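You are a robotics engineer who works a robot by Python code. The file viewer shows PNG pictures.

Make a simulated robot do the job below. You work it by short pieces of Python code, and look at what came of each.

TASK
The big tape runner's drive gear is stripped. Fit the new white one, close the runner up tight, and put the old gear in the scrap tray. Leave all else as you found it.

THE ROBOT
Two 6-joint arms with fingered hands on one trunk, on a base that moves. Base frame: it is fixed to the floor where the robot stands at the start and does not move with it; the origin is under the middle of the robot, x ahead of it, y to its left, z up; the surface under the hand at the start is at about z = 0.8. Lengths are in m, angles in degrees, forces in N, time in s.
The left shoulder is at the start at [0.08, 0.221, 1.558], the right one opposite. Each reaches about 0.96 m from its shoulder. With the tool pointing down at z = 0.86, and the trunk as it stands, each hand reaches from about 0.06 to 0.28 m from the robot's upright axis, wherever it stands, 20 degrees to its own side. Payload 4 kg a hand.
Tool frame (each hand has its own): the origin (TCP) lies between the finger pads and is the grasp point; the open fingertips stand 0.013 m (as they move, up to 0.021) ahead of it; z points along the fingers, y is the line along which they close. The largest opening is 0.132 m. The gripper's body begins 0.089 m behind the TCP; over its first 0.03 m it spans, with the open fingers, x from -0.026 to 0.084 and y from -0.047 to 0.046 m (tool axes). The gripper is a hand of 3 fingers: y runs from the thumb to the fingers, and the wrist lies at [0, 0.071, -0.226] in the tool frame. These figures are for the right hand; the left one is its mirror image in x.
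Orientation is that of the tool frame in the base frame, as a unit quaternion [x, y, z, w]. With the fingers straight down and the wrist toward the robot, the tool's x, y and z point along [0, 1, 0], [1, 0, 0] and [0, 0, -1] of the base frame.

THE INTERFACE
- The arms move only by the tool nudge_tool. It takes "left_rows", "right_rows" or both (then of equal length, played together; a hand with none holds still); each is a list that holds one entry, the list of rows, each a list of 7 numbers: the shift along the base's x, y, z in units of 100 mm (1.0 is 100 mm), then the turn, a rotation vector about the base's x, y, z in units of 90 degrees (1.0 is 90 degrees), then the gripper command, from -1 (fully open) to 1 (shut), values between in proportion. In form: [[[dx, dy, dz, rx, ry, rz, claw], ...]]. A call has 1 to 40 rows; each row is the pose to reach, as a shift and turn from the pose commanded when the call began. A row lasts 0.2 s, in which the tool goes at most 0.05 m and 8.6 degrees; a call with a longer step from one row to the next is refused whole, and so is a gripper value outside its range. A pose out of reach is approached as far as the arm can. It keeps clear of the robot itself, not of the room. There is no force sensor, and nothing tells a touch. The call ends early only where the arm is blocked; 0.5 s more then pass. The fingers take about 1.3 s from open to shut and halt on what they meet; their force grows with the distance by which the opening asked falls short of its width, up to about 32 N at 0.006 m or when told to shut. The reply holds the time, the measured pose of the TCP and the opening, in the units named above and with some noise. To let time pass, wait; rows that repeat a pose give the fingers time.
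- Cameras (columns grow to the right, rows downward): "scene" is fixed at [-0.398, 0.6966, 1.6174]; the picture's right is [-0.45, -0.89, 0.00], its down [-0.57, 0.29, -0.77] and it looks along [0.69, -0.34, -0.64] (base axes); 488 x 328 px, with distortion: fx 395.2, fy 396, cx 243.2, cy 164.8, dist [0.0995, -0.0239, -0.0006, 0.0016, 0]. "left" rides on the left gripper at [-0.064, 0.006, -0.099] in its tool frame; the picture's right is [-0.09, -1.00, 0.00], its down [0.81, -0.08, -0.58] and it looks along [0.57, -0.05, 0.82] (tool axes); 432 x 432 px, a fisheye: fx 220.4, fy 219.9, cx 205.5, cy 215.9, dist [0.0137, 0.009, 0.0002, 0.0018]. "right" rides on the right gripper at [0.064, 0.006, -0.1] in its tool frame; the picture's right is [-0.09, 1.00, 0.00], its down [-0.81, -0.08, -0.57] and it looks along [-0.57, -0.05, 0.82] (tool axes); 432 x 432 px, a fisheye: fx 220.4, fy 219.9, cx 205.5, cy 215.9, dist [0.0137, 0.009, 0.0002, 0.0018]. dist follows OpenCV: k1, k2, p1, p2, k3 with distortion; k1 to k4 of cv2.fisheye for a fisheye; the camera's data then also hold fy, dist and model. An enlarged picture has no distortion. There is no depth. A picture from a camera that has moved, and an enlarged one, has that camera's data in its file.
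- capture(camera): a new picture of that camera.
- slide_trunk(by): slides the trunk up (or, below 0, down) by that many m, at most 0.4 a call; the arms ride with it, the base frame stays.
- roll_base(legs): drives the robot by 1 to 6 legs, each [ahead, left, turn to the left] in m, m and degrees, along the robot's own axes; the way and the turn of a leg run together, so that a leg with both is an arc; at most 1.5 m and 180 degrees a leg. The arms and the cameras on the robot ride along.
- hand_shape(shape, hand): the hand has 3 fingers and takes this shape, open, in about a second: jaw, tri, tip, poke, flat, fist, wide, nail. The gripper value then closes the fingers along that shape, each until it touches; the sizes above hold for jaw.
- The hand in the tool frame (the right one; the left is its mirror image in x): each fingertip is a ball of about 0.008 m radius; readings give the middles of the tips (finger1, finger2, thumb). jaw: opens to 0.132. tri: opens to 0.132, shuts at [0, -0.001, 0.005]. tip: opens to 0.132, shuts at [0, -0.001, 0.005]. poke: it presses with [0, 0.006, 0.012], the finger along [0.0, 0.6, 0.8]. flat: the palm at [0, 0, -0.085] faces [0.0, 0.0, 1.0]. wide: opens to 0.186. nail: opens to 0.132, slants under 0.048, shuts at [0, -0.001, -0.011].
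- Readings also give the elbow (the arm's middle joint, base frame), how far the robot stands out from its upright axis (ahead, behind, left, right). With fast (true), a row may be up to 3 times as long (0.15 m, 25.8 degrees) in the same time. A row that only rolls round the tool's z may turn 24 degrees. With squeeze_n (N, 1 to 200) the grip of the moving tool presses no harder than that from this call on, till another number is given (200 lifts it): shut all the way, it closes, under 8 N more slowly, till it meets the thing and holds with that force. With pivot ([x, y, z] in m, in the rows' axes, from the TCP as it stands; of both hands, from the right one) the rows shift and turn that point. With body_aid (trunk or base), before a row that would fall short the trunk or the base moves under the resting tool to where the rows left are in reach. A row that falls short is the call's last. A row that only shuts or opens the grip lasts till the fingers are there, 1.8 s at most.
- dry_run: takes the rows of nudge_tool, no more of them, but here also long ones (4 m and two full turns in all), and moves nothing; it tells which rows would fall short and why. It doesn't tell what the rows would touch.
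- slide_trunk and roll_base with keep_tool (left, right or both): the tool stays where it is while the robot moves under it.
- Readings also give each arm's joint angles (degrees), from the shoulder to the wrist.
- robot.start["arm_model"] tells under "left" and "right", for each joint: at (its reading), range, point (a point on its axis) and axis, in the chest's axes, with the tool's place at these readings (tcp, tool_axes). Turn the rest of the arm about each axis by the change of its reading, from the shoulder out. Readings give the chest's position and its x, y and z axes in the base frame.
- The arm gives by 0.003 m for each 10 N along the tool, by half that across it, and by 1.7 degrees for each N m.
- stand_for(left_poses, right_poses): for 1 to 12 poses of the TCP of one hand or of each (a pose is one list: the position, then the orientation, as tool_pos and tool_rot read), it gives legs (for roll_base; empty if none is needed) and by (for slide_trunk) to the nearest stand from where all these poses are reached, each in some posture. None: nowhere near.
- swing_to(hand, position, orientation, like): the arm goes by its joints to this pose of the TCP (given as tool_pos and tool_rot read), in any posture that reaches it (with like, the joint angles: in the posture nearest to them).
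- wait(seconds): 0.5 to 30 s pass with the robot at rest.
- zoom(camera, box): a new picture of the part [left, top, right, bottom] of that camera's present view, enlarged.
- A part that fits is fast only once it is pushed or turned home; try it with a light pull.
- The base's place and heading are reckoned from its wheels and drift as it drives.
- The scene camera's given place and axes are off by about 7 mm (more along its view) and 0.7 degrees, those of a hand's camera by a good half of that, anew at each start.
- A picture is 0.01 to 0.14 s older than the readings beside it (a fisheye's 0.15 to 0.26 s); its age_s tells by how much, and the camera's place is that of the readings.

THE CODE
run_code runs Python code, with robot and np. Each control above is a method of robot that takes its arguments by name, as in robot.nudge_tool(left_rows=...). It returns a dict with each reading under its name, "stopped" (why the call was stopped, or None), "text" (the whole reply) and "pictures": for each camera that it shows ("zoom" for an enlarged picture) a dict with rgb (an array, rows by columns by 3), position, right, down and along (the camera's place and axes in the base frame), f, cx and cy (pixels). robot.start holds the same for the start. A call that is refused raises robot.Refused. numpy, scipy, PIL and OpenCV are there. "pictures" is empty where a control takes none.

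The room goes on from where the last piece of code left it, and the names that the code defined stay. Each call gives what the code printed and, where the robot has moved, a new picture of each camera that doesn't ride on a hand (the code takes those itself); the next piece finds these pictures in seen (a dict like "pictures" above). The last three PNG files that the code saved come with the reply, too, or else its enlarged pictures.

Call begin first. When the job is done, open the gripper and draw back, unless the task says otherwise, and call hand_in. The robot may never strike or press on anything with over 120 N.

Request:
begin()

```text
The code runs in /workdir/runs/start0.
clock: 0.0
left_tool_pos: [0.6742, 0.1061, 1.0655]
left_tool_rot: [0.707, 0.707, -0.001, -0.001]
left_grip_width: 0.1322
left_shape: jaw
left_fingertips: [[-0.0125, 0.0739, 0.0052], [0.0118, 0.0738, 0.005], [-0.0001, -0.0751, 0.0037]]
left_joint angles: [-9.8, 61.5, 0.0, 14.5, 6.9, -115.3, 10.5]
left_elbow: [0.423, 0.1647, 1.4144]
right_tool_pos: [0.6006, -0.2216, 0.9423]
right_tool_rot: [0.707, 0.707, 0.0, -0.001]
right_grip_width: 0.1321
right_shape: jaw
right_fingertips: [[0.0123, 0.0733, 0.0049], [-0.012, 0.0741, 0.0051], [0.0003, -0.0747, 0.0044]]
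right_joint angles: [0.0, 38.7, 0.0, 37.5, 0.0, -116.0, 0.0]
right_elbow: [0.3467, -0.2211, 1.2889]
trunk travel left (down, up): [-0.811, 0.029]
robot x, y, heading: [0.0016, 0.0001, -0.0]
stands out: [0.805, 0.29, 0.303, 0.293]
chest position: [0.0066, 0.0005, 1.558]
chest axes: [[1.0, 0.0, -0.0039], [0.0, 1.0, 0.0003], [0.0039, -0.0003, 1.0]]
at 0 s; pictures: scene
```

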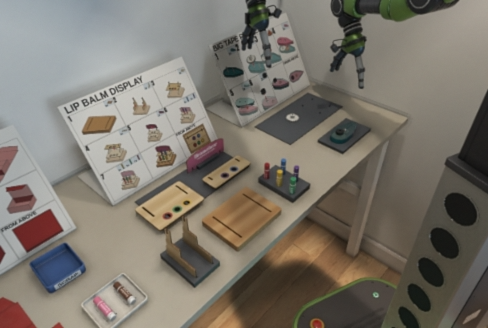

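```python
from PIL import Image
import cv2
def save(p,name,scale=1):
    im=Image.fromarray(np.asarray(p['rgb']).astype(np.uint8))
    if scale!=1: im=im.resize((int(im.width*scale),int(im.height*scale)),Image.LANCZOS)
    im.save(name)
print(robot.start.keys())
print(robot.start['arm_model'])
r=robot.zoom(camera='scene',box=[200,0,400,170]); save(r['pictures']['zoom'],'a.png'); print(r['text'])
r=robot.capture(camera='left'); save(r['pictures']['left'],'b.png',2);print({k:v for k,v in r['pictures']['left'].items() if k!='rgb'})
r=robot.capture(camera='right'); save(r['pictures']['right'],'c.png',2)
```

```text
dict_keys(['stopped', 'text', 'clock', 'left_tool_pos', 'left_tool_rot', 'left_grip_width', 'left_shape', 'left_fingertips', 'left_joint angles', 'left_elbow', 'right_tool_pos', 'right_tool_rot', 'right_grip_width', 'right_shape', 'right_fingertips', 'right_joint angles', 'right_elbow', 'trunk travel left (down, up)', 'robot x, y, heading', 'stands out', 'chest position', 'chest axes', 'pictures', 'arm_model'])
{'left': {'at': [-9.77, 61.52, 0.0, 14.49, 6.9, -115.29, 10.49], 'range': [[-107.0, 107.0], [-66.0, 124.0], [0.0, 0.0], [2.0, 147.0], [-164.0, 164.0], [-115.0, 115.0], [-172.0, 172.0]], 'point': [[0.0735, 0.2214, 0.104], [0.0739, 0.2213, 0.0004], [0.1716, 0.2045, -0.0529], [0.4171, 0.1623, -0.1437], [0.513, 0.1458, -0.2066], [0.7356, 0.1074, -0.262], [0.691, 0.1074, -0.3159]], 'axis': [[-0.0039, 0.0003, 1.0], [-0.1698, -0.9855, -0.0003], [0.0, 0.0, 0.0], [-0.1698, -0.9855, -0.0003], [-0.9572, 0.1648, 0.2379], [-0.1403, -0.9832, 0.1164], [0.6378, 0.0002, 0.7702]], 'slides': [False, False, False, False, False, False, False], 'tcp': [0.6664, 0.1074, -0.488], 'tool_axes': [[0.0001, 1.0, -0.0003], [1.0, -0.0001, 0.0065], [0.0065, -0.0003, -1.0]]}, 'right': {'at':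 [0.0, 38.66, 0.0, 37.5, 0.0, -116.01, 0.0], 'range': [[-107.0, 107.0], [-66.0, 124.0], [0.0, 0.0], [2.0, 147.0], [-164.0, 164.0], [-115.0, 115.0], [-172.0, 172.0]], 'point': [[0.0735, -0.2203, 0.1041], [0.0739, -0.2203, 0.0005], [0.1445, -0.2204, -0.0871], [0.3389, -0.2204, -0.2676], [0.4363, -0.2204, -0.3302], [0.6623, -0.2205, -0.3849], [0.6177, -0.2205, -0.4389]], 'axis': [[0.0039, -0.0003, -1.0], [0.0, -1.0, 0.0003], [0.0, 0.0, 0.0], [0.0, -1.0, 0.0003], [0.9719, -0.0001, -0.2354], [0.0, -1.0, 0.0004], [-0.6378, -0.0003, -0.7702]], 'slides': [False, False, False, False, False, False, False], 'tcp': [0.5931, -0.2206, -0.611], 'tool_axes': [[0.0, 1.0, -0.0004], [1.0, 0.0, 0.0065], [0.0065, -0.0004, -1.0]]}}
1.96 times; it has an f, cx and cy of its own
{'position': array([0.6811, 0.0443, 1.1642]), 'right': array([-0.9957, -0.0927,  0.0018]), 'down': array([-0.0748,  0.8144,  0.5755]), 'along': array([-0.0547,  0.5728, -0.8178]), 'f': 220.4, 'cx': 205.5, 'cy': 215.9, 'fy': 219.9, 'dist': array([0.0137, 0.009 , 0.0002, 0.0018]), 'model': 'fisheye', 'age_s': 0.231}
at 0 s; pictures: a.png, b.png, c.png
```

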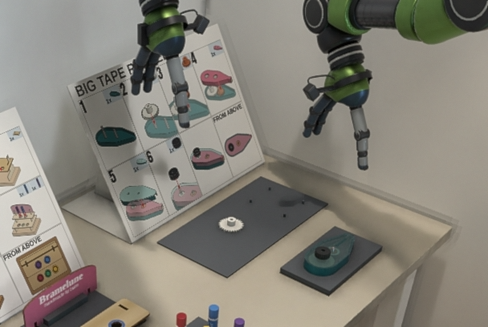

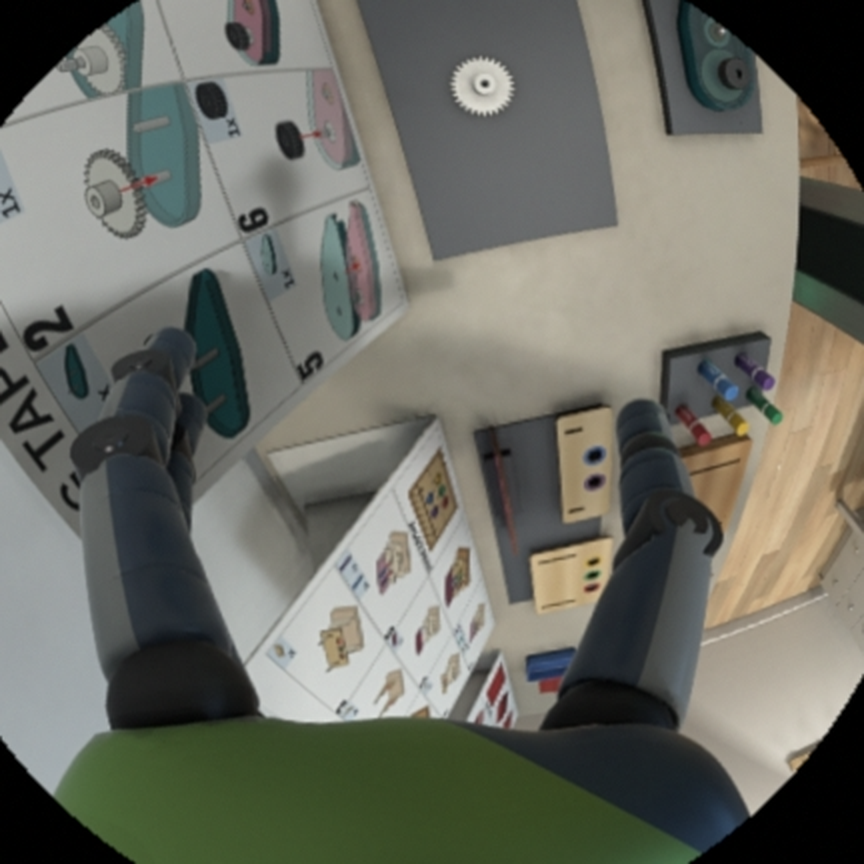

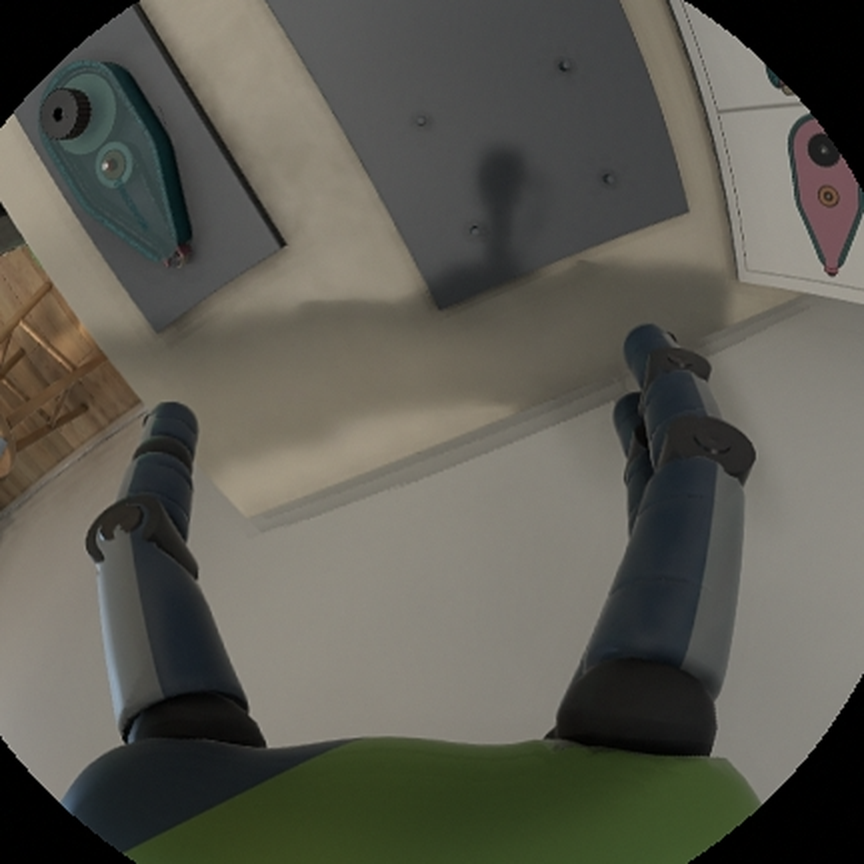

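```python
r=robot.zoom(camera='scene',box=[205,5,315,130]); save(r['pictures']['zoom'],'a.png',2); print(r['text'])
r=robot.zoom(camera='scene',box=[305,105,380,160]); save(r['pictures']['zoom'],'b.png',2)
r=robot.zoom(camera='right',box=[0,10,130,150]); save(r['pictures']['zoom'],'c.png',2); print({k:v for k,v in r['pictures']['zoom'].items() if k!='rgb'})
```

```text
2.68 times; it has an f, cx and cy of its own
{'position': array([ 0.606 , -0.156 ,  1.0415]), 'right': array([ 0.9958, -0.0921, -0.0018]), 'down': array([-0.0743, -0.8146,  0.5752]), 'along': array([-0.0545, -0.5727, -0.8179]), 'f': 236.9, 'cx': 507.9, 'cy': 507.9, 'age_s': 0.209}
at 0 s; pictures: a.png, b.png, c.png
```

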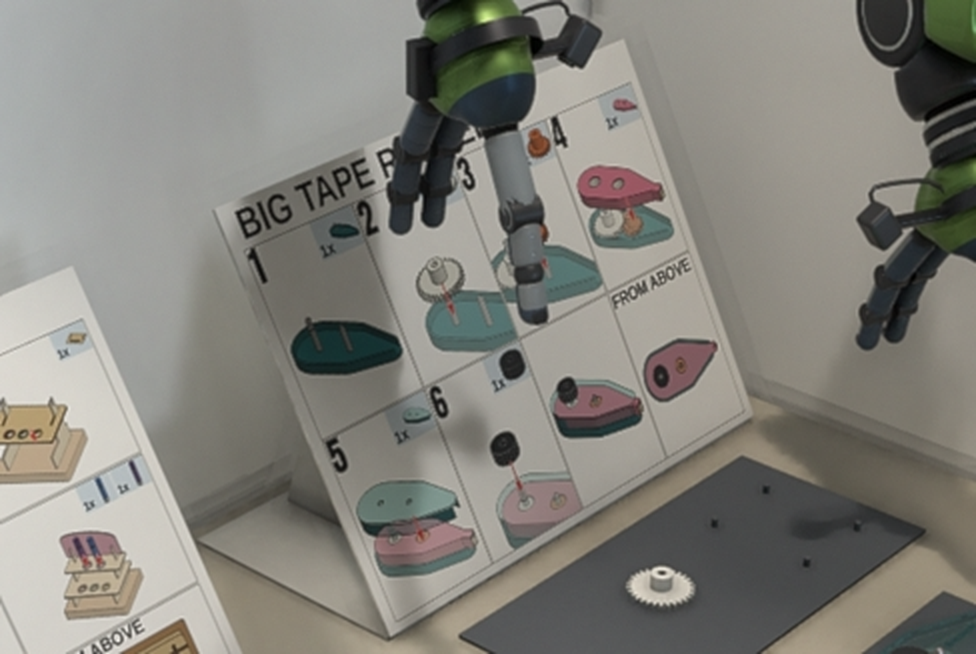

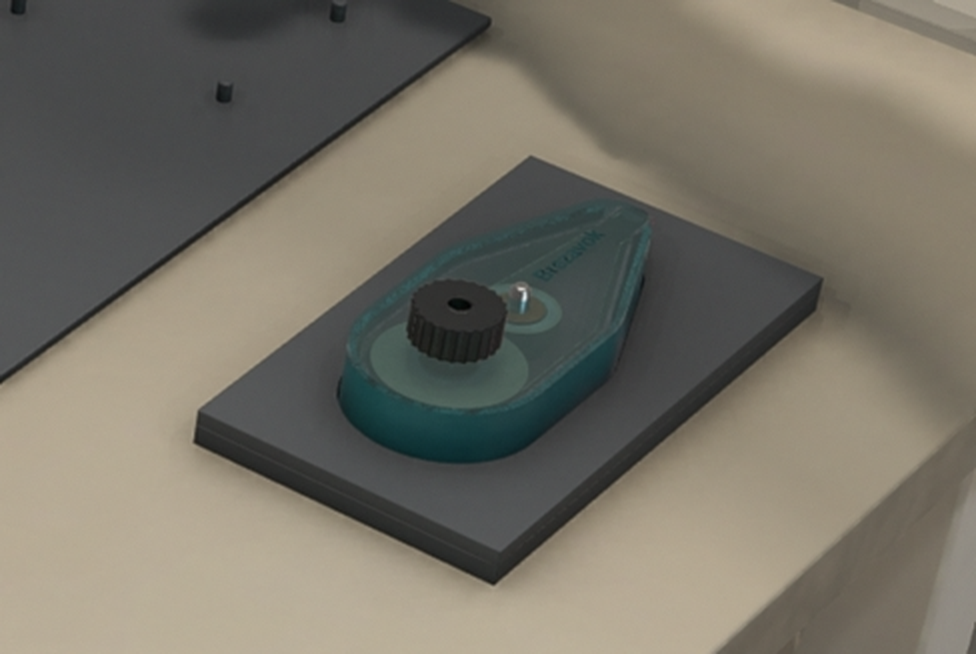

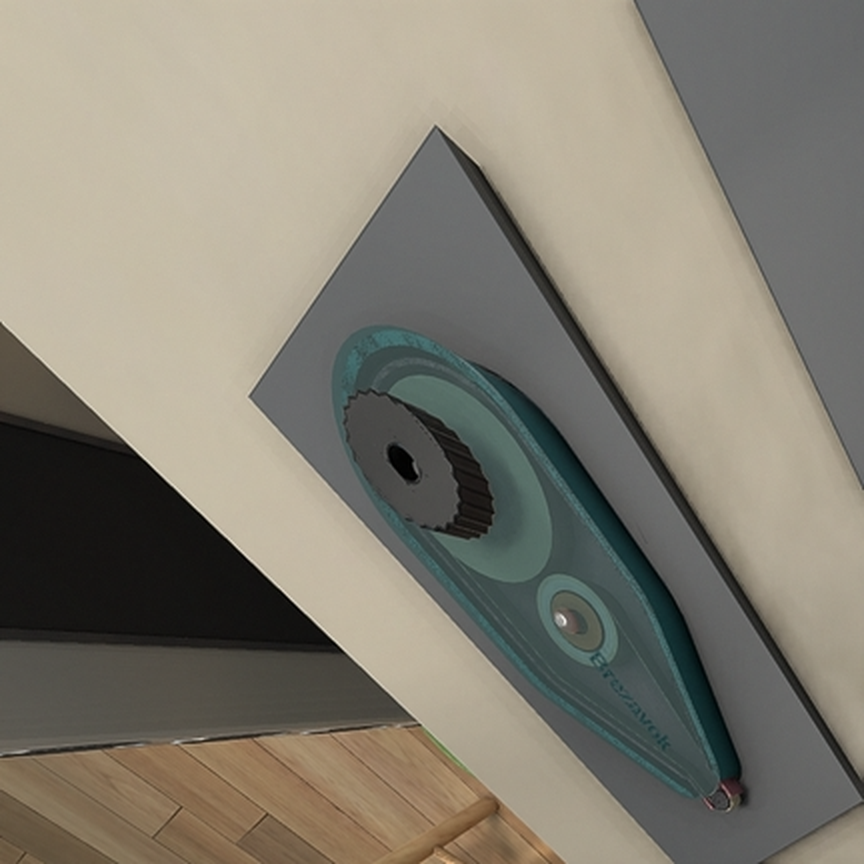

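```python
r=robot.zoom(camera='scene',box=[10,230,160,328]); save(r['pictures']['zoom'],'a.png',2); print(r['text'])
r=robot.zoom(camera='left',box=[0,0,220,220]); save(r['pictures']['zoom'],'b.png',2)
r=robot.zoom(camera='left',box=[205,5,280,80]); save(r['pictures']['zoom'],'c.png',2); print({k:v for k,v in r['pictures']['zoom'].items() if k!='rgb'})
```

```text
3.37 times; it has an f, cx and cy of its own
{'position': array([0.6811, 0.0443, 1.1642]), 'right': array([-0.9957, -0.0927,  0.0018]), 'down': array([-0.0748,  0.8144,  0.5755]), 'along': array([-0.0547,  0.5728, -0.8178]), 'f': 582.7, 'cx': 68.3, 'cy': 842.7, 'age_s': 0.231}
at 0 s; pictures: a.png, b.png, c.png
```

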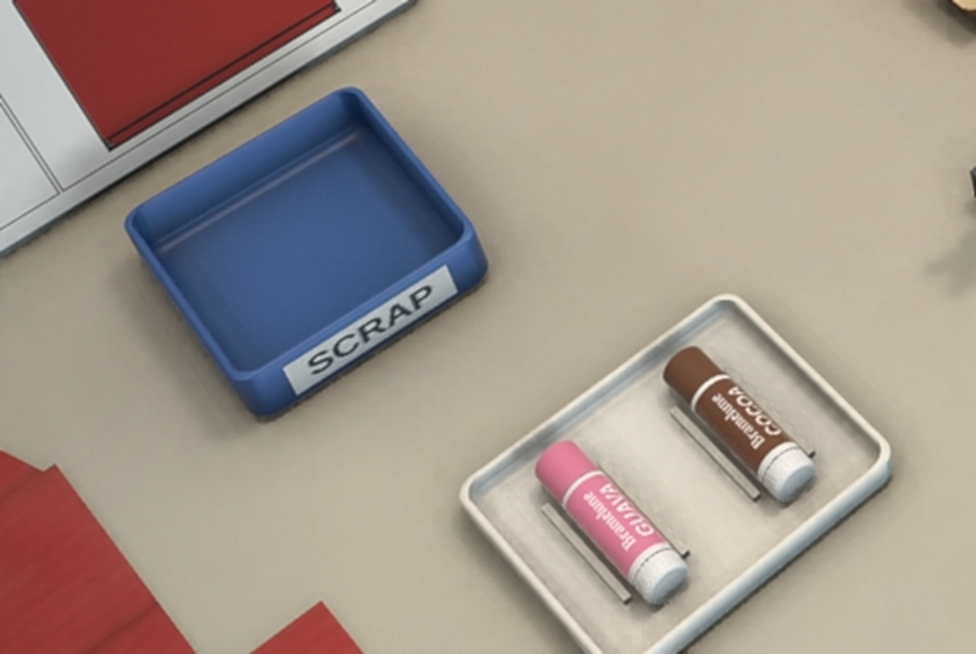

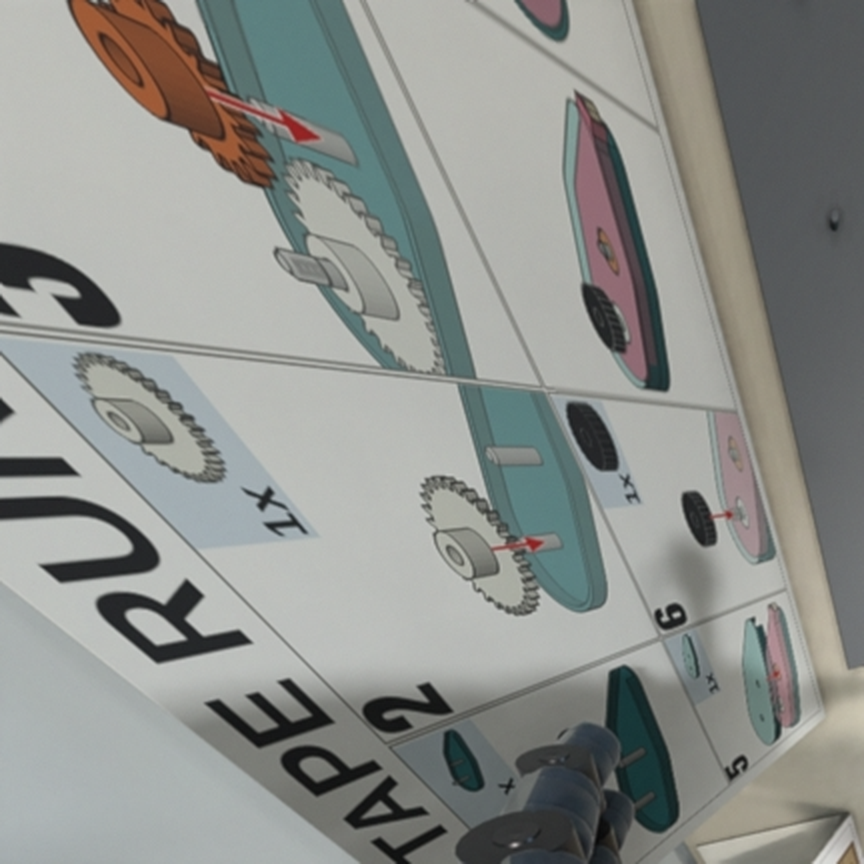

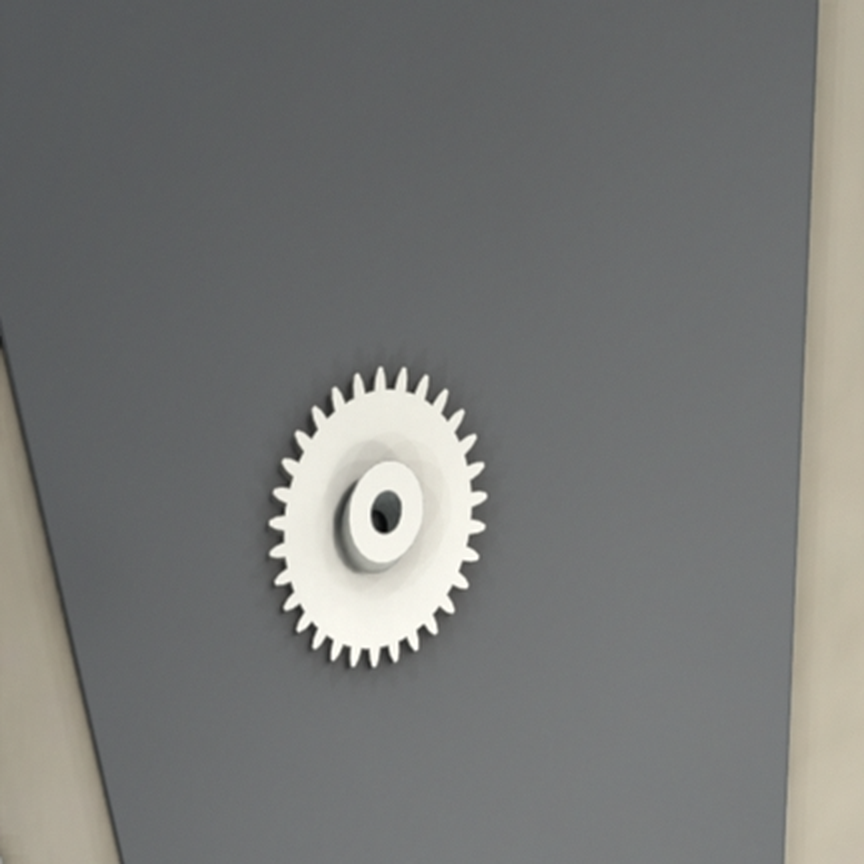

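```python
from scipy.spatial.transform import Rotation as Rot
np.set_printoptions(precision=4,suppress=True,linewidth=150)
def ray(p,u,v):
    f=p['f']; fy=p.get('fy',f); d=p.get('dist',None); m=p.get('model',None)
    K=np.array([[f,0,p['cx']],[0,fy,p['cy']],[0,0,1.]])
    if d is None:
        x,y=(u-p['cx'])/f,(v-p['cy'])/fy; c=np.array([x,y,1.])
    elif m=='fisheye':
        x,y=(u-p['cx'])/f,(v-p['cy'])/fy; td=np.hypot(x,y); t=td
        for _ in range(20):
            t=td/(1+d[0]*t**2+d[1]*t**4+d[2]*t**6+d[3]*t**8)
        s=np.sin(t)/max(td,1e-9); c=np.array([x*s,y*s,np.cos(t)])
    else:
        x,y=cv2.undistortPoints(np.array([[[u,v]]],float),K,np.array(d,float))[0,0]; c=np.array([x,y,1.])
    w=c[0]*np.array(p['right'])+c[1]*np.array(p['down'])+c[2]*np.array(p['along'])
    return np.array(p['position']),w/np.linalg.norm(w)
def onz(p,u,v,z):
    o,w=ray(p,u,v); return o+w*(z-o[2])/w[2]
def proj(p,X):
    X=np.atleast_2d(np.array(X,float))-np.array(p['position'])
    c=np.stack([X@np.array(p['right']),X@np.array(p['down']),X@np.array(p['along'])],1)
    f=p['f']; fy=p.get('fy',f); d=p.get('dist',None); m=p.get('model',None)
    if d is None:
        return np.stack([p['cx']+f*c[:,0]/c[:,2],p['cy']+fy*c[:,1]/c[:,2]],1)
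    if m=='fisheye':
        r=np.hypot(c[:,0],c[:,1]); t=np.arctan2(r,c[:,2]); td=t*(1+d[0]*t**2+d[1]*t**4+d[2]*t**6+d[3]*t**8)
        return np.stack([p['cx']+f*td*c[:,0]/r,p['cy']+fy*td*c[:,1]/r],1)
    K=np.array([[f,0,p['cx']],[0,fy,p['cy']],[0,0,1.]])
    return cv2.projectPoints(c,np.zeros(3),np.zeros(3),K,np.array(d,float))[0][:,0]
def tri(obs):
    A=np.zeros((3,3));b=np.zeros(3);rs=[]
    for p,u,v in obs:
        o,w=ray(p,u,v);M=np.eye(3)-np.outer(w,w);A+=M;b+=M@o;rs.append((o,M))
    X=np.linalg.solve(A,b); return X,[np.linalg.norm(M@(X-o)) for o,M in rs]
S=robot.start['pictures']['scene']
L0=robot.capture(camera='left')['pictures']['left'];R0=robot.capture(camera='right')['pictures']['right']
print('gear',tri([(S,292.5,116),(L0,242,42)]))
print('knob',tri([(S,340,131),(L0,368,36),(R0,29,57)]))
for n,(u,v) in dict(scrap=(56,270),tcorner=(408,119),tnear=(180,328),matA=(254,126),matB=(283,144),matC=(343,107),matD=(308,93),board1=(243,127),board2=(310,85)).items(): print(n,onz(S,u,v,0.8))
```

```text
gear (array([ 0.6339, -0.022 ,  0.8194]), [np.float64(0.001150020049165615), np.float64(0.001150020049165586)])
knob (array([ 0.4446, -0.0887,  0.8463]), [np.float64(0.0022044919306318128), np.float64(0.00509822281534814), np.float64(0.0037270123805417414)])
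scrap [0.331  0.8368 0.8   ]
tcorner [ 0.448  -0.4051  0.8   ]
tnear [0.0558 0.6212 0.8   ]
matA [0.6651 0.1207 0.8   ]
matB [0.5227 0.0826 0.8   ]
matC [ 0.6244 -0.2484  0.8   ]
matD [ 0.7774 -0.189   0.8   ]
board1 [0.6774 0.1597 0.8   ]
board2 [ 0.83   -0.2339  0.8   ]
at 0 s; pictures: none, as the robot has not moved
```

```python
ST={}
def upd(r):
    for k,v in r.items():
        if k not in('pictures','text'): ST[k]=v
    return r
upd(robot.start)
def pose(h): return np.array(ST[h+'_tool_pos'],float),Rot.from_quat(ST[h+'_tool_rot'])
CMD={h:list(pose(h)) for h in('left','right')}
GR={'left':-1.0,'right':-1.0}
def sync(h=None):
    for k in ([h] if h else ['left','right']): CMD[k]=list(pose(k))
def rows_to(h,P=None,R=None,g=None,step=0.03,astep=7.0,n=None,start=None):
    P0,R0=CMD[h]
    Ps,Rs=(P0,R0) if start is None else start
    P=Ps if P is None else np.array(P,float); R=Rs if R is None else R
    g=GR[h] if g is None else g
    dv=(R*Rs.inv()).as_rotvec()
    if n is None: n=int(max(1,np.ceil(np.linalg.norm(P-Ps)/step-1e-6),np.ceil(np.degrees(np.linalg.norm(dv))/astep-1e-6)))
    rows=[]
    for i in range(1,n+1):
        s=i/n; Pi=Ps+(P-Ps)*s; Ri=Rot.from_rotvec(dv*s)*Rs
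        rows.append([*map(float,(Pi-P0)*10),*map(float,(Ri*R0.inv()).as_rotvec()/(np.pi/2)),float(g)])
    return rows,P,R,g
def move(h,P=None,R=None,g=None,step=0.03,astep=7.0,n=None,hold=0,quiet=False,**kw):
    rows,P,R,g=rows_to(h,P,R,g,step,astep,n)
    rows+= [rows[-1]]*hold
    assert len(rows)<=40,len(rows)
    r=upd(robot.nudge_tool(**{h+'_rows':[rows]},**kw))
    CMD[h]=[P,R];GR[h]=g
    p,q=pose(h)
    if r['stopped']:
        print('STOPPED',r['stopped']); sync(h)
    if not quiet: print(h,'at',p,'err mm',(p-P)*1000,'rot err',np.degrees((q*R.inv()).as_rotvec()).round(2),'w',ST[h+'_grip_width'],'t',ST['clock'])
    return r
def dry(h,P=None,R=None):
    rows,P,R,g=rows_to(h,P,R,None,0.04,8)
    r=robot.dry_run(**{h+'_rows':[rows]}); print(r['text']); return r
def down(yaw=0):  # yaw=0: tool y along base +x
    return Rot.from_euler('z',yaw,degrees=True)*Rot.from_matrix(np.array([[0,1,0],[1,0,0],[0,0,-1.]]).T)
dry('left',[0.55,0.3,1.12],down(0))
r=move('left',[0.55,0.3,1.12],down(0)); print(r['text'])
r=robot.zoom(camera='scene',box=[205,5,315,130]); save(r['pictures']['zoom'],'a.png',2)
r=robot.zoom(camera='scene',box=[235,20,315,80]); save(r['pictures']['zoom'],'b.png',2)
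r=robot.zoom(camera='scene',box=[225,65,315,125]); save(r['pictures']['zoom'],'c.png',2)
```

```text
left hand would fall short: row 1, 2, 3, 4, 5, 6 (row 1: joint 5 at its end (1 is at the shoulder); short by 0.038 m and 0.0 degrees; no clear posture reaches the last pose from here; with body_aid the robot looks for a place from which the rows are in reach)
left fingertips at the last pose, as now bent (base frame): [[0.62, 0.29, 1.117], [0.62, 0.314, 1.117], [0.471, 0.302, 1.117]]
left at [0.6755 0.1095 1.0648] err mm [ 125.5 -190.5  -55.2] rot err [0.   0.32 0.  ] w 0.1322 t 0.8
clock: 0.8
left_tool_pos: [0.6755, 0.1095, 1.0648]
left_tool_rot: [0.707, 0.707, -0.002, -0.002]
left_grip_width: 0.1322
left_shape: jaw
left_fingertips: [[-0.0125, 0.0739, 0.0052], [0.0118, 0.0738, 0.005], [-0.0001, -0.0751, 0.0037]]
left_joint angles: [-9.6, 61.4, 0.0, 14.6, 6.8, -115.5, 10.4]
left_elbow: [0.4233, 0.1636, 1.4112]
left hand out of reach, approached as far as the arm can: row 1 (row 1: joint 5 at its end (1 is at the shoulder); short by 0.028 m and 0.0 degrees)
right_tool_pos: [0.6006, -0.2213, 0.9422]
right_tool_rot: [0.707, 0.707, -0.001, -0.001]
right_grip_width: 0.1321
right_shape: jaw
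right_fingertips: [[0.0123, 0.0733, 0.0049], [-0.012, 0.0741, 0.0051], [0.0003, -0.0747, 0.0044]]
right_joint angles: [0.0, 38.8, 0.0, 37.3, 0.0, -116.0, 0.0]
right_elbow: [0.3442, -0.2218, 1.2899]
left joints allow a turn about the tool's z of: [30.0, 0.0]
trunk travel left (down, up): [-0.811, 0.029]
robot x, y, heading: [0.0016, 0.0001, -0.0]
stands out: [0.805, 0.29, 0.303, 0.293]
chest position: [0.0066, 0.0006, 1.558]
chest axes: [[1.0, 0.0, -0.0039], [0.0, 1.0, 0.0003], [0.0039, -0.0003, 1.0]]
at 1 s; pictures: scene, a.png, b.png, c.png
```

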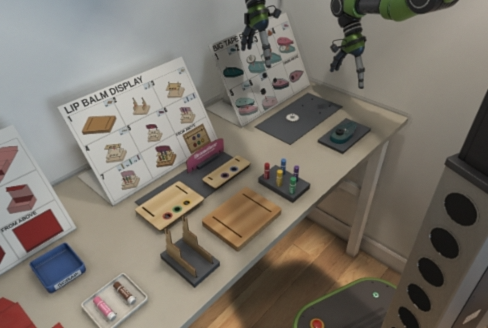

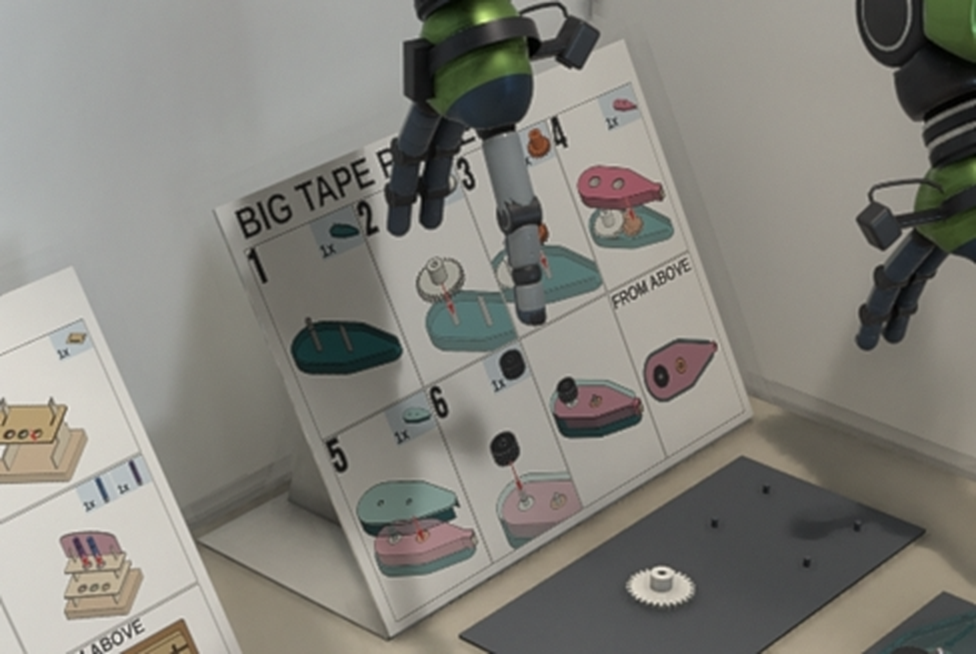

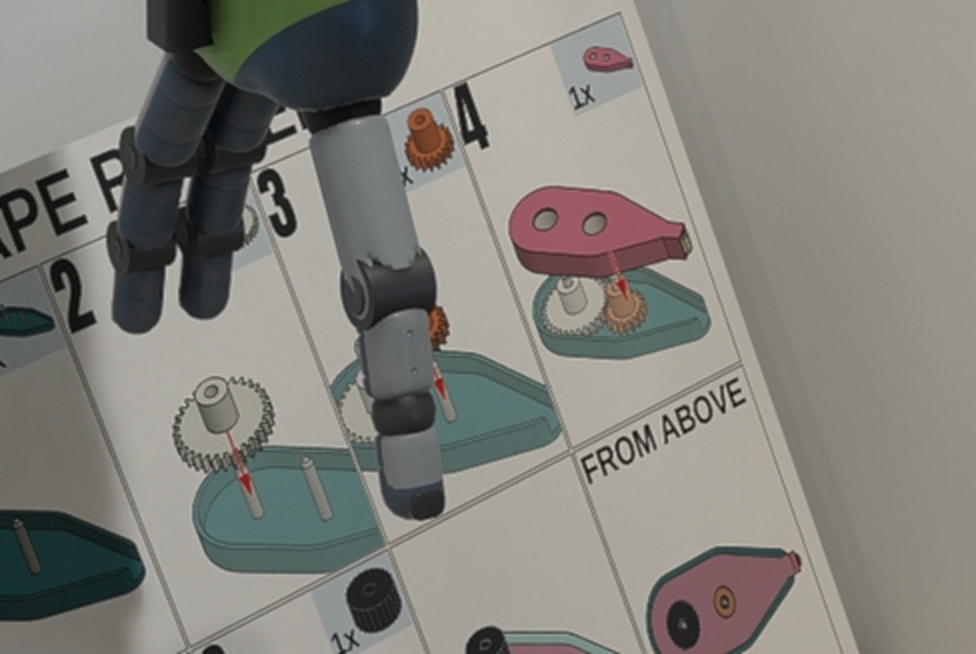

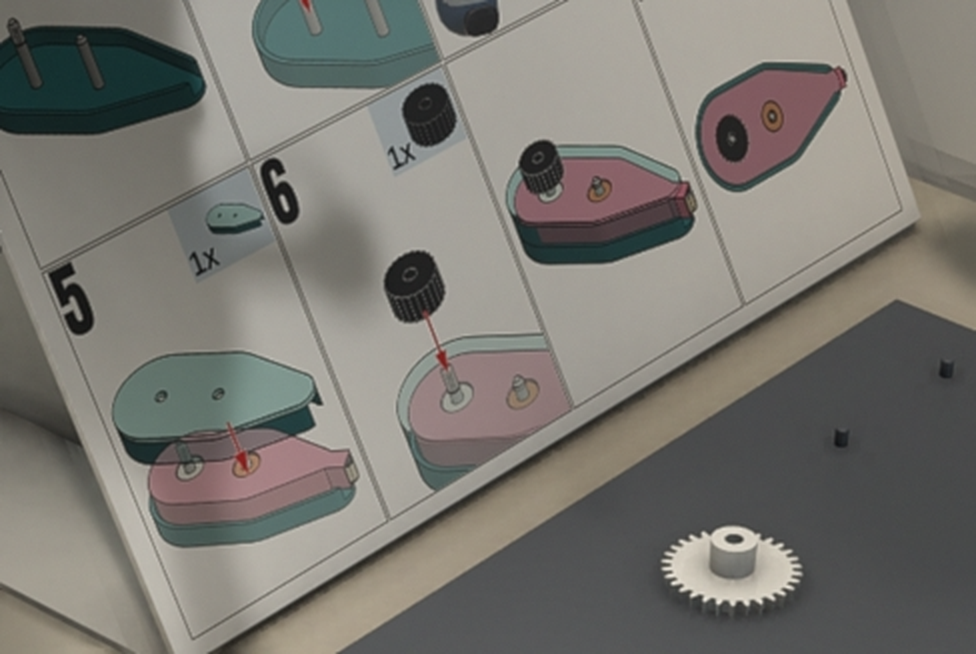

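```python
sync()
AM=robot.start['arm_model']
IDX=[0,1,3,4,5,6]
def fk(h,q):
    m=AM[h]; Rm=np.eye(3); t=np.zeros(3); pts=[]
    for i in range(7):
        a=np.array(m['axis'][i]); p=np.array(m['point'][i])
        pts.append(Rm@p+t)
        if np.linalg.norm(a)<.5: continue
        Ri=Rot.from_rotvec(a/np.linalg.norm(a)*np.radians(q[i]-m['at'][i])).as_matrix()
        t=Rm@(p-Ri@p)+t; Rm=Rm@Ri
    T=Rot.from_matrix(np.array(m['tool_axes']).T).as_matrix()
    return Rm@np.array(m['tcp'])+t,Rm@T,np.array(pts)
from scipy.optimize import least_squares
def chest(dz=0,base=None):
    c=np.array(ST['chest position'])+[0,0,dz]; A=np.array(ST['chest axes']).T
    if base is not None:
        x,y,hd=base; c=np.array([x,y,c[2]]); A=Rot.from_euler('z',hd,degrees=True).as_matrix()
    return c,A
def ik(h,P,R,q0=None,ch=None):
    c,A=ch if ch is not None else chest()
    Pc=A.T@(np.array(P)-c); Rc=A.T@R.as_matrix()
    q0=np.array(ST[h+'_joint angles'] if q0 is None else q0,float)
    rg=np.array(AM[h]['range'])[IDX]
    def f(x):
        q=np.zeros(7);q[IDX]=x;p,Rm,_=fk(h,q)
        return np.r_[(p-Pc)*10,Rot.from_matrix(Rm@Rc.T).as_rotvec()]
    s=least_squares(f,np.clip(q0[IDX],rg[:,0]+.01,rg[:,1]-.01),bounds=(rg[:,0],rg[:,1]),max_nfev=60)
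    q=np.zeros(7);q[IDX]=s.x
    return q,np.linalg.norm(s.fun)
for h in ('left','right'):
    p,Rm,pts=fk(h,ST[h+'_joint angles']);c,A=chest();print(c+A@p,ST[h+'_tool_pos'])
for dz in (0,-0.15,-0.3):
  print('dz',dz)
  for sgn in (1,-1):
    q=None
    for yaw in range(0,200,20):
        q,e=ik('right',[0.445,-0.09,0.85],down(sgn*yaw),q,chest(dz)); print(sgn*yaw,q.round(0),round(e,3))
```

```text
[0.6703 0.1104 1.0669] [0.6755, 0.1095, 1.0648]
[ 0.5977 -0.2198  0.945 ] [0.6006, -0.2213, 0.9422]
dz 0
0 [ -17.   15.    0.   59.   11. -112.   17.] 0.0
20 [ -20.   16.    0.   58.   -0. -114.   -0.] 0.0
40 [ -23.   15.    0.   59.  -12. -112.  -18.] 0.0
60 [ -26.   13.    0.   62.  -22. -108.  -35.] 0.0
80 [ -28.   10.    0.   66.  -31. -101.  -51.] 0.0
100 [-30.   6.   0.  70. -37. -92. -67.] 0.0
120 [-30.   2.   0.  75. -41. -81. -82.] 0.0
140 [-29.  -1.   0.  80. -41. -68. -98.] 0.0
160 [ -27.   -5.    0.   83.  -35.  -54. -118.] 0.0
180 [ -24.   -7.    0.   85.  -22.  -43. -145.] 0.0
0 [ -17.   15.    0.   59.   11. -112.   17.] 0.0
-20 [ -14.   13.    0.   61.   22. -108.   34.] 0.0
-40 [ -11.   10.    0.   65.   31. -102.   51.] 0.0
-60 [-10.   7.   0.  70.  37. -92.  66.] 0.0
-80 [ -9.   3.   0.  75.  41. -81.  81.] 0.0
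-100 [-10.  -1.   0.  79.  41. -68.  98.] 0.0
-120 [-12.  -4.   0.  83.  36. -55. 117.] 0.0
-140 [-15.  -7.   0.  85.  23. -44. 143.] 0.0
-160 [-18.  -8.   0.  86.   7. -38. 172.] 0.051
-180 [-12.  -9.   0.  86.  17. -34. 172.] 0.318
dz -0.15
0 [ -20.   53.    0.    2.   13. -115.   33.] 0.763
20 [ -20.   53.    0.    2.   -0. -115.   -1.] 0.802
40 [ -20.   53.    0.    2.  -13. -115.  -33.] 0.761
60 [ -23.   53.    0.    2.  -23. -115.  -47.] 0.718
80 [ -27.   53.    0.    2.  -32. -115.  -57.] 0.719
100 [ -31.   52.    0.    2.  -40. -113.  -66.] 0.781
120 [ -32.   52.    0.    2.  -44. -107.  -81.] 0.869
140 [-33.  52.   0.   2. -45. -99. -98.] 0.964
160 [ -31.   52.    0.    2.  -40.  -90. -118.] 1.057
180 [ -27.   53.    0.    2.  -25.  -81. -145.] 1.13
0 [ -20.   53.    0.    2.   13. -115.   33.] 0.763
-20 [ -16.   53.    0.    2.   23. -115.   47.] 0.719
-40 [ -12.   53.    0.    2.   32. -115.   56.] 0.718
-60 [  -9.   52.    0.    2.   40. -114.   65.] 0.778
-80 [  -7.   52.    0.    2.   44. -107.   81.] 0.865
-100 [ -7.  52.   0.   2.  45. -99.  97.] 0.96
-120 [ -8.  52.   0.   2.  40. -91. 117.] 1.053
-140 [-12.  53.   0.   2.  26. -82. 143.] 1.128
-160 [-17.  54.   0.   2.   7. -77. 172.] 1.162
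-180 [-13.  53.   0.   2.  14. -77. 172.] 1.223
dz -0.3
0 [ -25.   62.    0.    2.   18. -115.   83.] 1.584
20 [ -29.   61.    0.    2.    8. -115.   74.] 1.739
40 [ -33.   59.    0.    2.   -4. -115.   61.] 1.894
60 [ -18.   63.    0.    2.  -26. -115.  -91.] 1.439
80 [ -22.   63.    0.    2.  -32. -115.  -98.] 1.331
100 [ -25.   62.    0.    2.  -37. -115. -105.] 1.267
120 [ -27.   62.    0.    2.  -40. -115. -111.] 1.258
140 [ -29.   62.    0.    2.  -42. -115. -118.] 1.304
160 [ -28.   62.    0.    2.  -36. -110. -133.] 1.386
180 [ -24.   63.    0.    2.  -21. -103. -155.] 1.45
0 [ -25.   62.    0.    2.   18. -115.   83.] 1.584
-20 [ -21.   63.    0.    2.   26. -115.   91.] 1.444
-40 [ -18.   63.    0.    2.   32. -115.   98.] 1.334
-60 [ -15.   63.    0.    2.   37. -115.  104.] 1.268
-80 [ -12.   62.    0.    2.   40. -115.  111.] 1.256
-100 [ -11.   62.    0.    2.   42. -115.  118.] 1.301
-120 [ -11.   62.    0.    2.   37. -110.  132.] 1.383
-140 [ -15.   63.    0.    2.   22. -104.  154.] 1.448
-160 [ -17.   63.    0.    2.    7. -101.  172.] 1.478
-180 [ -16.   63.    0.    2.   10. -101.  172.] 1.544
at 1 s; pictures: none, as the robot has not moved
```

```python
import time
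def move(h,P=None,R=None,g=None,step=0.03,astep=7.0,n=None,hold=0,quiet=False,check=True,**kw):
    rows,P,R,g=rows_to(h,P,R,g,step,astep,n)
    rows+= [rows[-1]]*hold
    assert len(rows)<=40,len(rows)
    if check:
        t=robot.dry_run(**{h+'_rows':[rows]})['text']
        if 'fall short' in t and 'would fall short' in t: raise RuntimeError(t)
    r=upd(robot.nudge_tool(**{h+'_rows':[rows]},**kw))
    CMD[h]=[P,R];GR[h]=g
    p,q=pose(h)
    if r['stopped'] or 'out of reach' in r['text']:
        print('STOPPED',r['stopped'],[l for l in r['text'].split('\n') if 'reach' in l or 'block' in l]); sync(h)
    if not quiet: print(h,'at',p,'err mm',((p-P)*1000).round(1),'rot err',np.degrees((q*R.inv()).as_rotvec()).round(2),'w',ST[h+'_grip_width'],'t',ST['clock'])
    return r
def ikm(h,P,R,ch=None):
    best=None
    for q0 in ([0,10,0,70,30,-80,80],[0,10,0,70,-30,-80,-80],[0,20,0,60,0,-100,0],[0,0,0,90,10,-40,150],[0,0,0,90,-10,-40,-150]):
        q,e=ik(h,P,R,q0,ch)
        if best is None or e<best[1]-1e-4: best=(q,e)
    return best
for h in('right','left'):
  for P in ([0.45,-0.1,0.92],[0.45,-0.1,0.82],[0.68,-0.15,0.82],[0.68,-0.15,0.9]):
    print(h,P,[ (y,int(ikm(h,P,down(y))[1]<0.005)) for y in range(-159,202,30)])
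dry('right',[0.56,-0.22,0.93],down(90))
```

```text
right [0.45, -0.1, 0.92] [(-159, 0), (-129, 1), (-99, 1), (-69, 1), (-39, 1), (-9, 0), (21, 0), (51, 0), (81, 1), (111, 1), (141, 1), (171, 1), (201, 0)]
right [0.45, -0.1, 0.82] [(-159, 0), (-129, 1), (-99, 1), (-69, 1), (-39, 1), (-9, 1), (21, 1), (51, 1), (81, 1), (111, 1), (141, 1), (171, 1), (201, 0)]
right [0.68, -0.15, 0.82] [(-159, 0), (-129, 0), (-99, 0), (-69, 0), (-39, 0), (-9, 0), (21, 0), (51, 0), (81, 0), (111, 0), (141, 0), (171, 0), (201, 0)]
right [0.68, -0.15, 0.9] [(-159, 1), (-129, 1), (-99, 0), (-69, 0), (-39, 0), (-9, 0), (21, 0), (51, 0), (81, 0), (111, 0), (141, 1), (171, 1), (201, 1)]
left [0.45, -0.1, 0.92] [(-159, 1), (-129, 1), (-99, 1), (-69, 1), (-39, 0), (-9, 1), (21, 1), (51, 1), (81, 1), (111, 1), (141, 0), (171, 1), (201, 1)]
left [0.45, -0.1, 0.82] [(-159, 1), (-129, 1), (-99, 0), (-69, 0), (-39, 0), (-9, 0), (21, 0), (51, 1), (81, 1), (111, 1), (141, 0), (171, 1), (201, 1)]
left [0.68, -0.15, 0.82] [(-159, 0), (-129, 0), (-99, 0), (-69, 0), (-39, 0), (-9, 0), (21, 0), (51, 0), (81, 0), (111, 0), (141, 0), (171, 0), (201, 0)]
left [0.68, -0.15, 0.9] [(-159, 0), (-129, 0), (-99, 0), (-69, 0), (-39, 0), (-9, 0), (21, 0), (51, 0), (81, 0), (111, 0), (141, 0), (171, 0), (201, 0)]
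every row is in reach
right fingertips at the last pose, as now bent (base frame): [[0.546, -0.146, 0.927], [0.57, -0.146, 0.927], [0.558, -0.295, 0.927]]
at 1 s; pictures: scene
```

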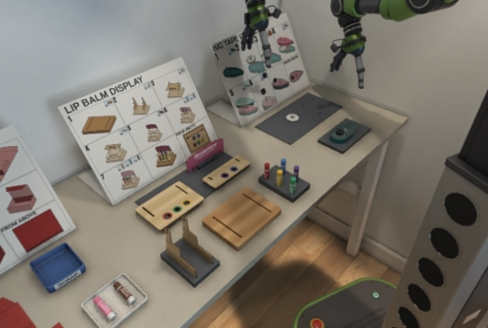

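```python
for dz in (-0.06,-0.12,-0.18):
 ch=chest(dz);print('dz',dz)
 for h in('right','left'):
  for P in ([0.45,-0.1,0.92],[0.45,-0.1,0.82],[0.63,-0.02,0.81],[0.70,-0.18,0.81],[0.70,-0.18,0.9]):
    print(h,P,[y for y in range(-159,201,20) if ikm(h,P,down(y),ch)[1]<0.005])
```

```text
dz -0.06
right [0.45, -0.1, 0.92] [-139, -119, -99, -79, -59, 101, 121, 141, 161, 181]
right [0.45, -0.1, 0.82] [-139, -119, -99, -79, -59, -39, -19, 61, 81, 101, 121, 141, 161, 181]
right [0.63, -0.02, 0.81] [-139, -119, -99, 141, 161, 181]
right [0.7, -0.18, 0.81] [-159, 181]
right [0.7, -0.18, 0.9] [-159, -139, -119, -99, 101, 121, 141, 161]
left [0.45, -0.1, 0.92] [-159, -139, -119, 21, 41, 61, 81, 101, 121, 161, 181]
left [0.45, -0.1, 0.82] [-159, -139, -119, -99, -79, -59, -39, -19, 1, 21, 41, 61, 81, 101, 121, 161, 181]
left [0.63, -0.02, 0.81] [-159, 121, 141, 161, 181]
left [0.7, -0.18, 0.81] []
left [0.7, -0.18, 0.9] []
dz -0.12
right [0.45, -0.1, 0.92] [-139, -119, -99, -79, 121, 141, 161, 181]
right [0.45, -0.1, 0.82] [-139, -119, -99, -79, -59, 81, 101, 121, 141, 161, 181]
right [0.63, -0.02, 0.81] [-139, -119, -99, -79, 121, 141, 161, 181]
right [0.7, -0.18, 0.81] [-159, -139, -119, 121, 141, 161]
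right [0.7, -0.18, 0.9] [-159, -139, -119, -99, -79, 81, 101, 121, 141, 161]
left [0.45, -0.1, 0.92] [-159, -139, -119, 41, 61, 81, 101, 121, 161, 181]
left [0.45, -0.1, 0.82] [-159, -139, -119, -99, 1, 21, 41, 61, 81, 101, 121, 161, 181]
left [0.63, -0.02, 0.81] [-159, -139, -119, 81, 101, 121, 141, 161, 181]
left [0.7, -0.18, 0.81] []
left [0.7, -0.18, 0.9] []
dz -0.18
right [0.45, -0.1, 0.92] [-139, -119, -99, -79, 121, 141, 161, 181]
right [0.45, -0.1, 0.82] [-139, -119, -99, -79, -59, 101, 121, 141, 161, 181]
right [0.63, -0.02, 0.81] [-139, -119, -99, -79, -59, -39, 81, 101, 121, 141, 161, 181]
right [0.7, -0.18, 0.81] [-159, -139, -119, -99, -79, 101, 121, 141, 161]
right [0.7, -0.18, 0.9] [-159, -139, -119, -99, -79, -59, -39, 61, 81, 101, 121, 141, 161]
left [0.45, -0.1, 0.92] [-159, -139, 61, 81, 101, 121, 161, 181]
left [0.45, -0.1, 0.82] [-159, -139, -119, 41, 61, 81, 101, 121, 161, 181]
left [0.63, -0.02, 0.81] [-159, -139, -119, -99, 41, 61, 81, 101, 121, 141, 181]
left [0.7, -0.18, 0.81] []
left [0.7, -0.18, 0.9] [121, 141, 161]
at 1 s; pictures: none, as the robot has not moved
```

```python
move('right',[0.56,-0.22,0.93],down(90))
move('right',[0.47,-0.12,0.92],down(111))
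def cap(h): return robot.capture(camera=h)['pictures'][h]
def zm(h,box): return robot.zoom(camera=h,box=[float(b) for b in box])['pictures']['zoom']
def zat(h,X,size=72,base=None):
    b=base if base is not None else cap(h)
    u,v=proj(b,X)[0]; H,W=b['rgb'].shape[:2]
    sw=size; sh=size*H/W
    u=np.clip(u,sw/2,W-sw/2); v=np.clip(v,sh/2,H-sh/2)
    return zm(h,[u-sw/2,v-sh/2,u+sw/2,v+sh/2])
robot.wait(seconds=0.5)
p=cap('right');save(p,'a.png',2)
z=zat('right',[0.455,-0.12,0.82],200,p);save(z,'b.png',2)
```

```text
right at [ 0.5572 -0.2194  0.932 ] err mm [-2.8  0.6  2. ] rot err [-0.   -0.11  0.  ] w 0.1321 t 4.6
right at [ 0.4682 -0.1194  0.9233] err mm [-1.8  0.6  3.3] rot err [-0.02  0.11 -0.02] w 0.1321 t 6.3
at 7 s; pictures: scene, a.png, b.png
```

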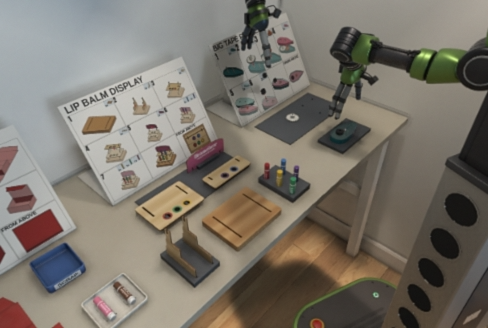

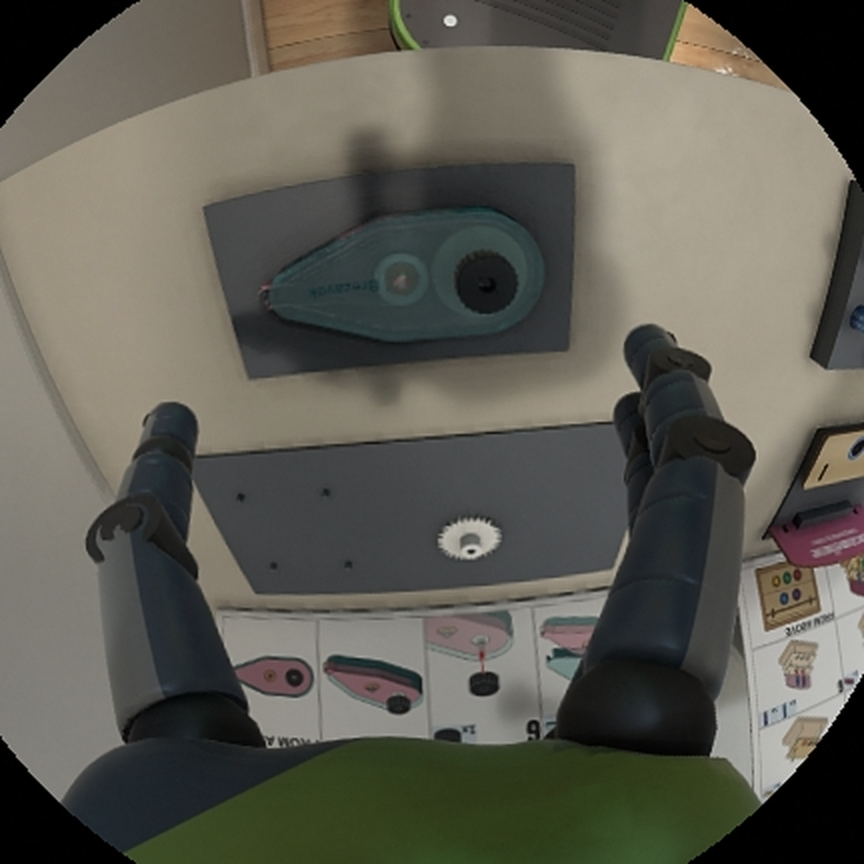

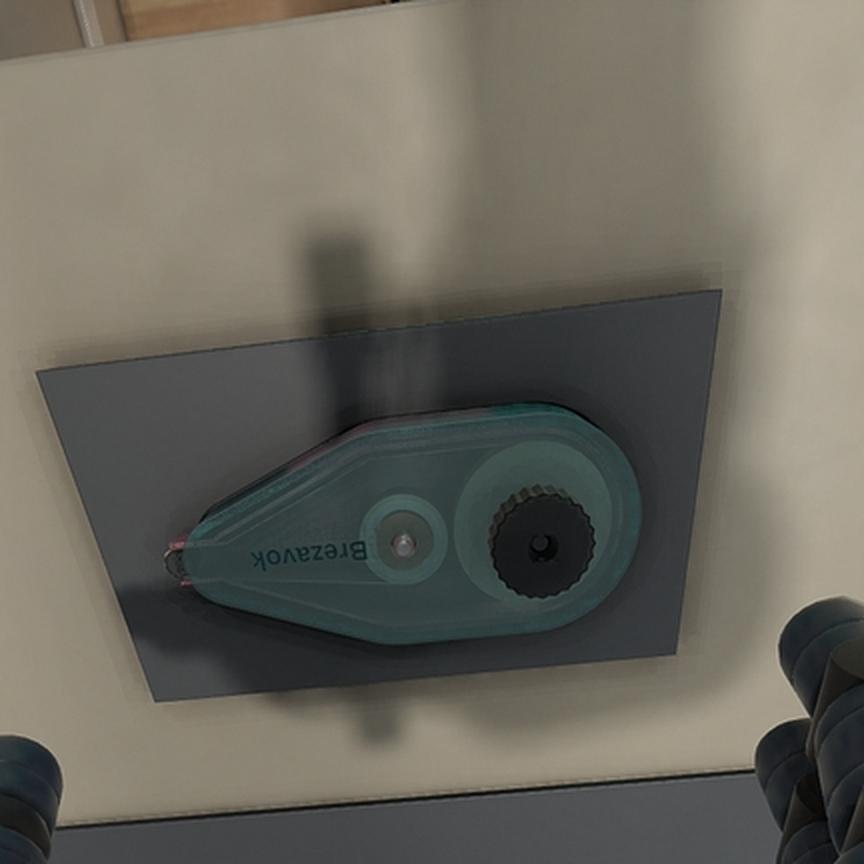

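```python
for i in range(5):
    r=upd(robot.wait(seconds=0.5)); p=cap('right'); z=zm('right',[200,100,272,172])
    print(r['right_tool_pos'],r['right_tool_rot'],r['right_joint angles'],p['position'],p['along'],z['position'],z['along'],r['robot x, y, heading'])
print(r['text'])
print(robot.capture(camera='right').keys())
print({k:v for k,v in z.items() if k!='rgb'})
save(zat('right',[0.4446,-0.0887,0.84],72),'a.png',2)
save(zat('right',[0.46,-0.135,0.83],72),'b.png',2)
save(zat('right',[0.48,-0.19,0.82],72),'c.png',2)
```

```text
[0.468, -0.1194, 0.9236] [-0.181, 0.983, 0.001, -0.001] [-25.0, 2.6, 0.0, 87.7, -39.9, -92.9, -87.0] [ 0.406  -0.136   1.0215] [ 0.5522  0.1528 -0.8196] [ 0.406  -0.136   1.0215] [ 0.5522  0.1528 -0.8196] [0.0016, 0.0001, -0.0]
[0.468, -0.1194, 0.9235] [-0.181, 0.983, 0.001, -0.001] [-25.0, 2.6, 0.0, 87.7, -39.9, -92.9, -87.0] [ 0.406  -0.136   1.0215] [ 0.5521  0.1528 -0.8196] [ 0.406  -0.136   1.0215] [ 0.5521  0.1528 -0.8196] [0.0016, 0.0001, -0.0]
[0.468, -0.1194, 0.9235] [-0.181, 0.983, 0.001, -0.001] [-25.0, 2.6, 0.0, 87.7, -39.9, -92.9, -87.0] [ 0.406  -0.1361  1.0215] [ 0.5522  0.1528 -0.8196] [ 0.406  -0.1361  1.0215] [ 0.5522  0.1528 -0.8196] [0.0016, 0.0001, -0.0]
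[0.468, -0.1194, 0.9235] [-0.181, 0.983, 0.001, -0.001] [-25.0, 2.6, 0.0, 87.7, -39.9, -92.9, -87.0] [ 0.406  -0.136   1.0215] [ 0.5522  0.1528 -0.8196] [ 0.406  -0.136   1.0215] [ 0.5522  0.1528 -0.8196] [0.0016, 0.0001, -0.0]
[0.468, -0.1194, 0.9235] [-0.181, 0.983, 0.001, -0.001] [-25.0, 2.6, 0.0, 87.7, -39.9, -92.9, -87.0] [ 0.406  -0.136   1.0215] [ 0.5522  0.1528 -0.8196] [ 0.406  -0.136   1.0215] [ 0.5522  0.1528 -0.8196] [0.0016, 0.0001, -0.0]
clock: 9.3
left_tool_pos: [0.6725, 0.1095, 1.0657]
left_tool_rot: [0.707, 0.707, 0.0, 0.0]
left_grip_width: 0.1322
left_shape: jaw
left_fingertips: [[-0.0125, 0.0739, 0.0052], [0.0118, 0.0738, 0.005], [-0.0001, -0.0751, 0.0037]]
left_joint angles: [-9.6, 61.8, 0.0, 13.8, 6.8, -114.9, 10.3]
left_elbow: [0.4205, 0.1637, 1.4127]
right_tool_pos: [0.468, -0.1194, 0.9235]
right_tool_rot: [-0.181, 0.983, 0.001, -0.001]
right_grip_width: 0.1321
right_shape: jaw
right_fingertips: [[0.0123, 0.0733, 0.0049], [-0.012, 0.0741, 0.0051], [0.0003, -0.0747, 0.0044]]
right_joint angles: [-25.0, 2.6, 0.0, 87.7, -39.9, -92.9, -87.0]
right_elbow: [0.1307, -0.1981, 1.1861]
trunk travel left (down, up): [-0.811, 0.029]
robot x, y, heading: [0.0016, 0.0001, -0.0]
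stands out: [0.804, 0.29, 0.303, 0.316]
chest position: [0.0051, -0.0005, 1.5579]
chest axes: [[1.0, 0.0, -0.003], [0.0, 1.0, 0.0], [0.003, 0.0, 1.0]]
dict_keys(['stopped', 'text', 'taken', 'pictures'])
{'position': array([ 0.406 , -0.136 ,  1.0215]), 'right': array([-0.2662,  0.9639,  0.0003]), 'down': array([0.7901, 0.2181, 0.5729]), 'along': array([ 0.5522,  0.1528, -0.8196]), 'f': 1090.8, 'cx': 44.1, 'cy': 652.5, 'age_s': 0.207}
at 9 s; pictures: scene, a.png, b.png, c.png
```

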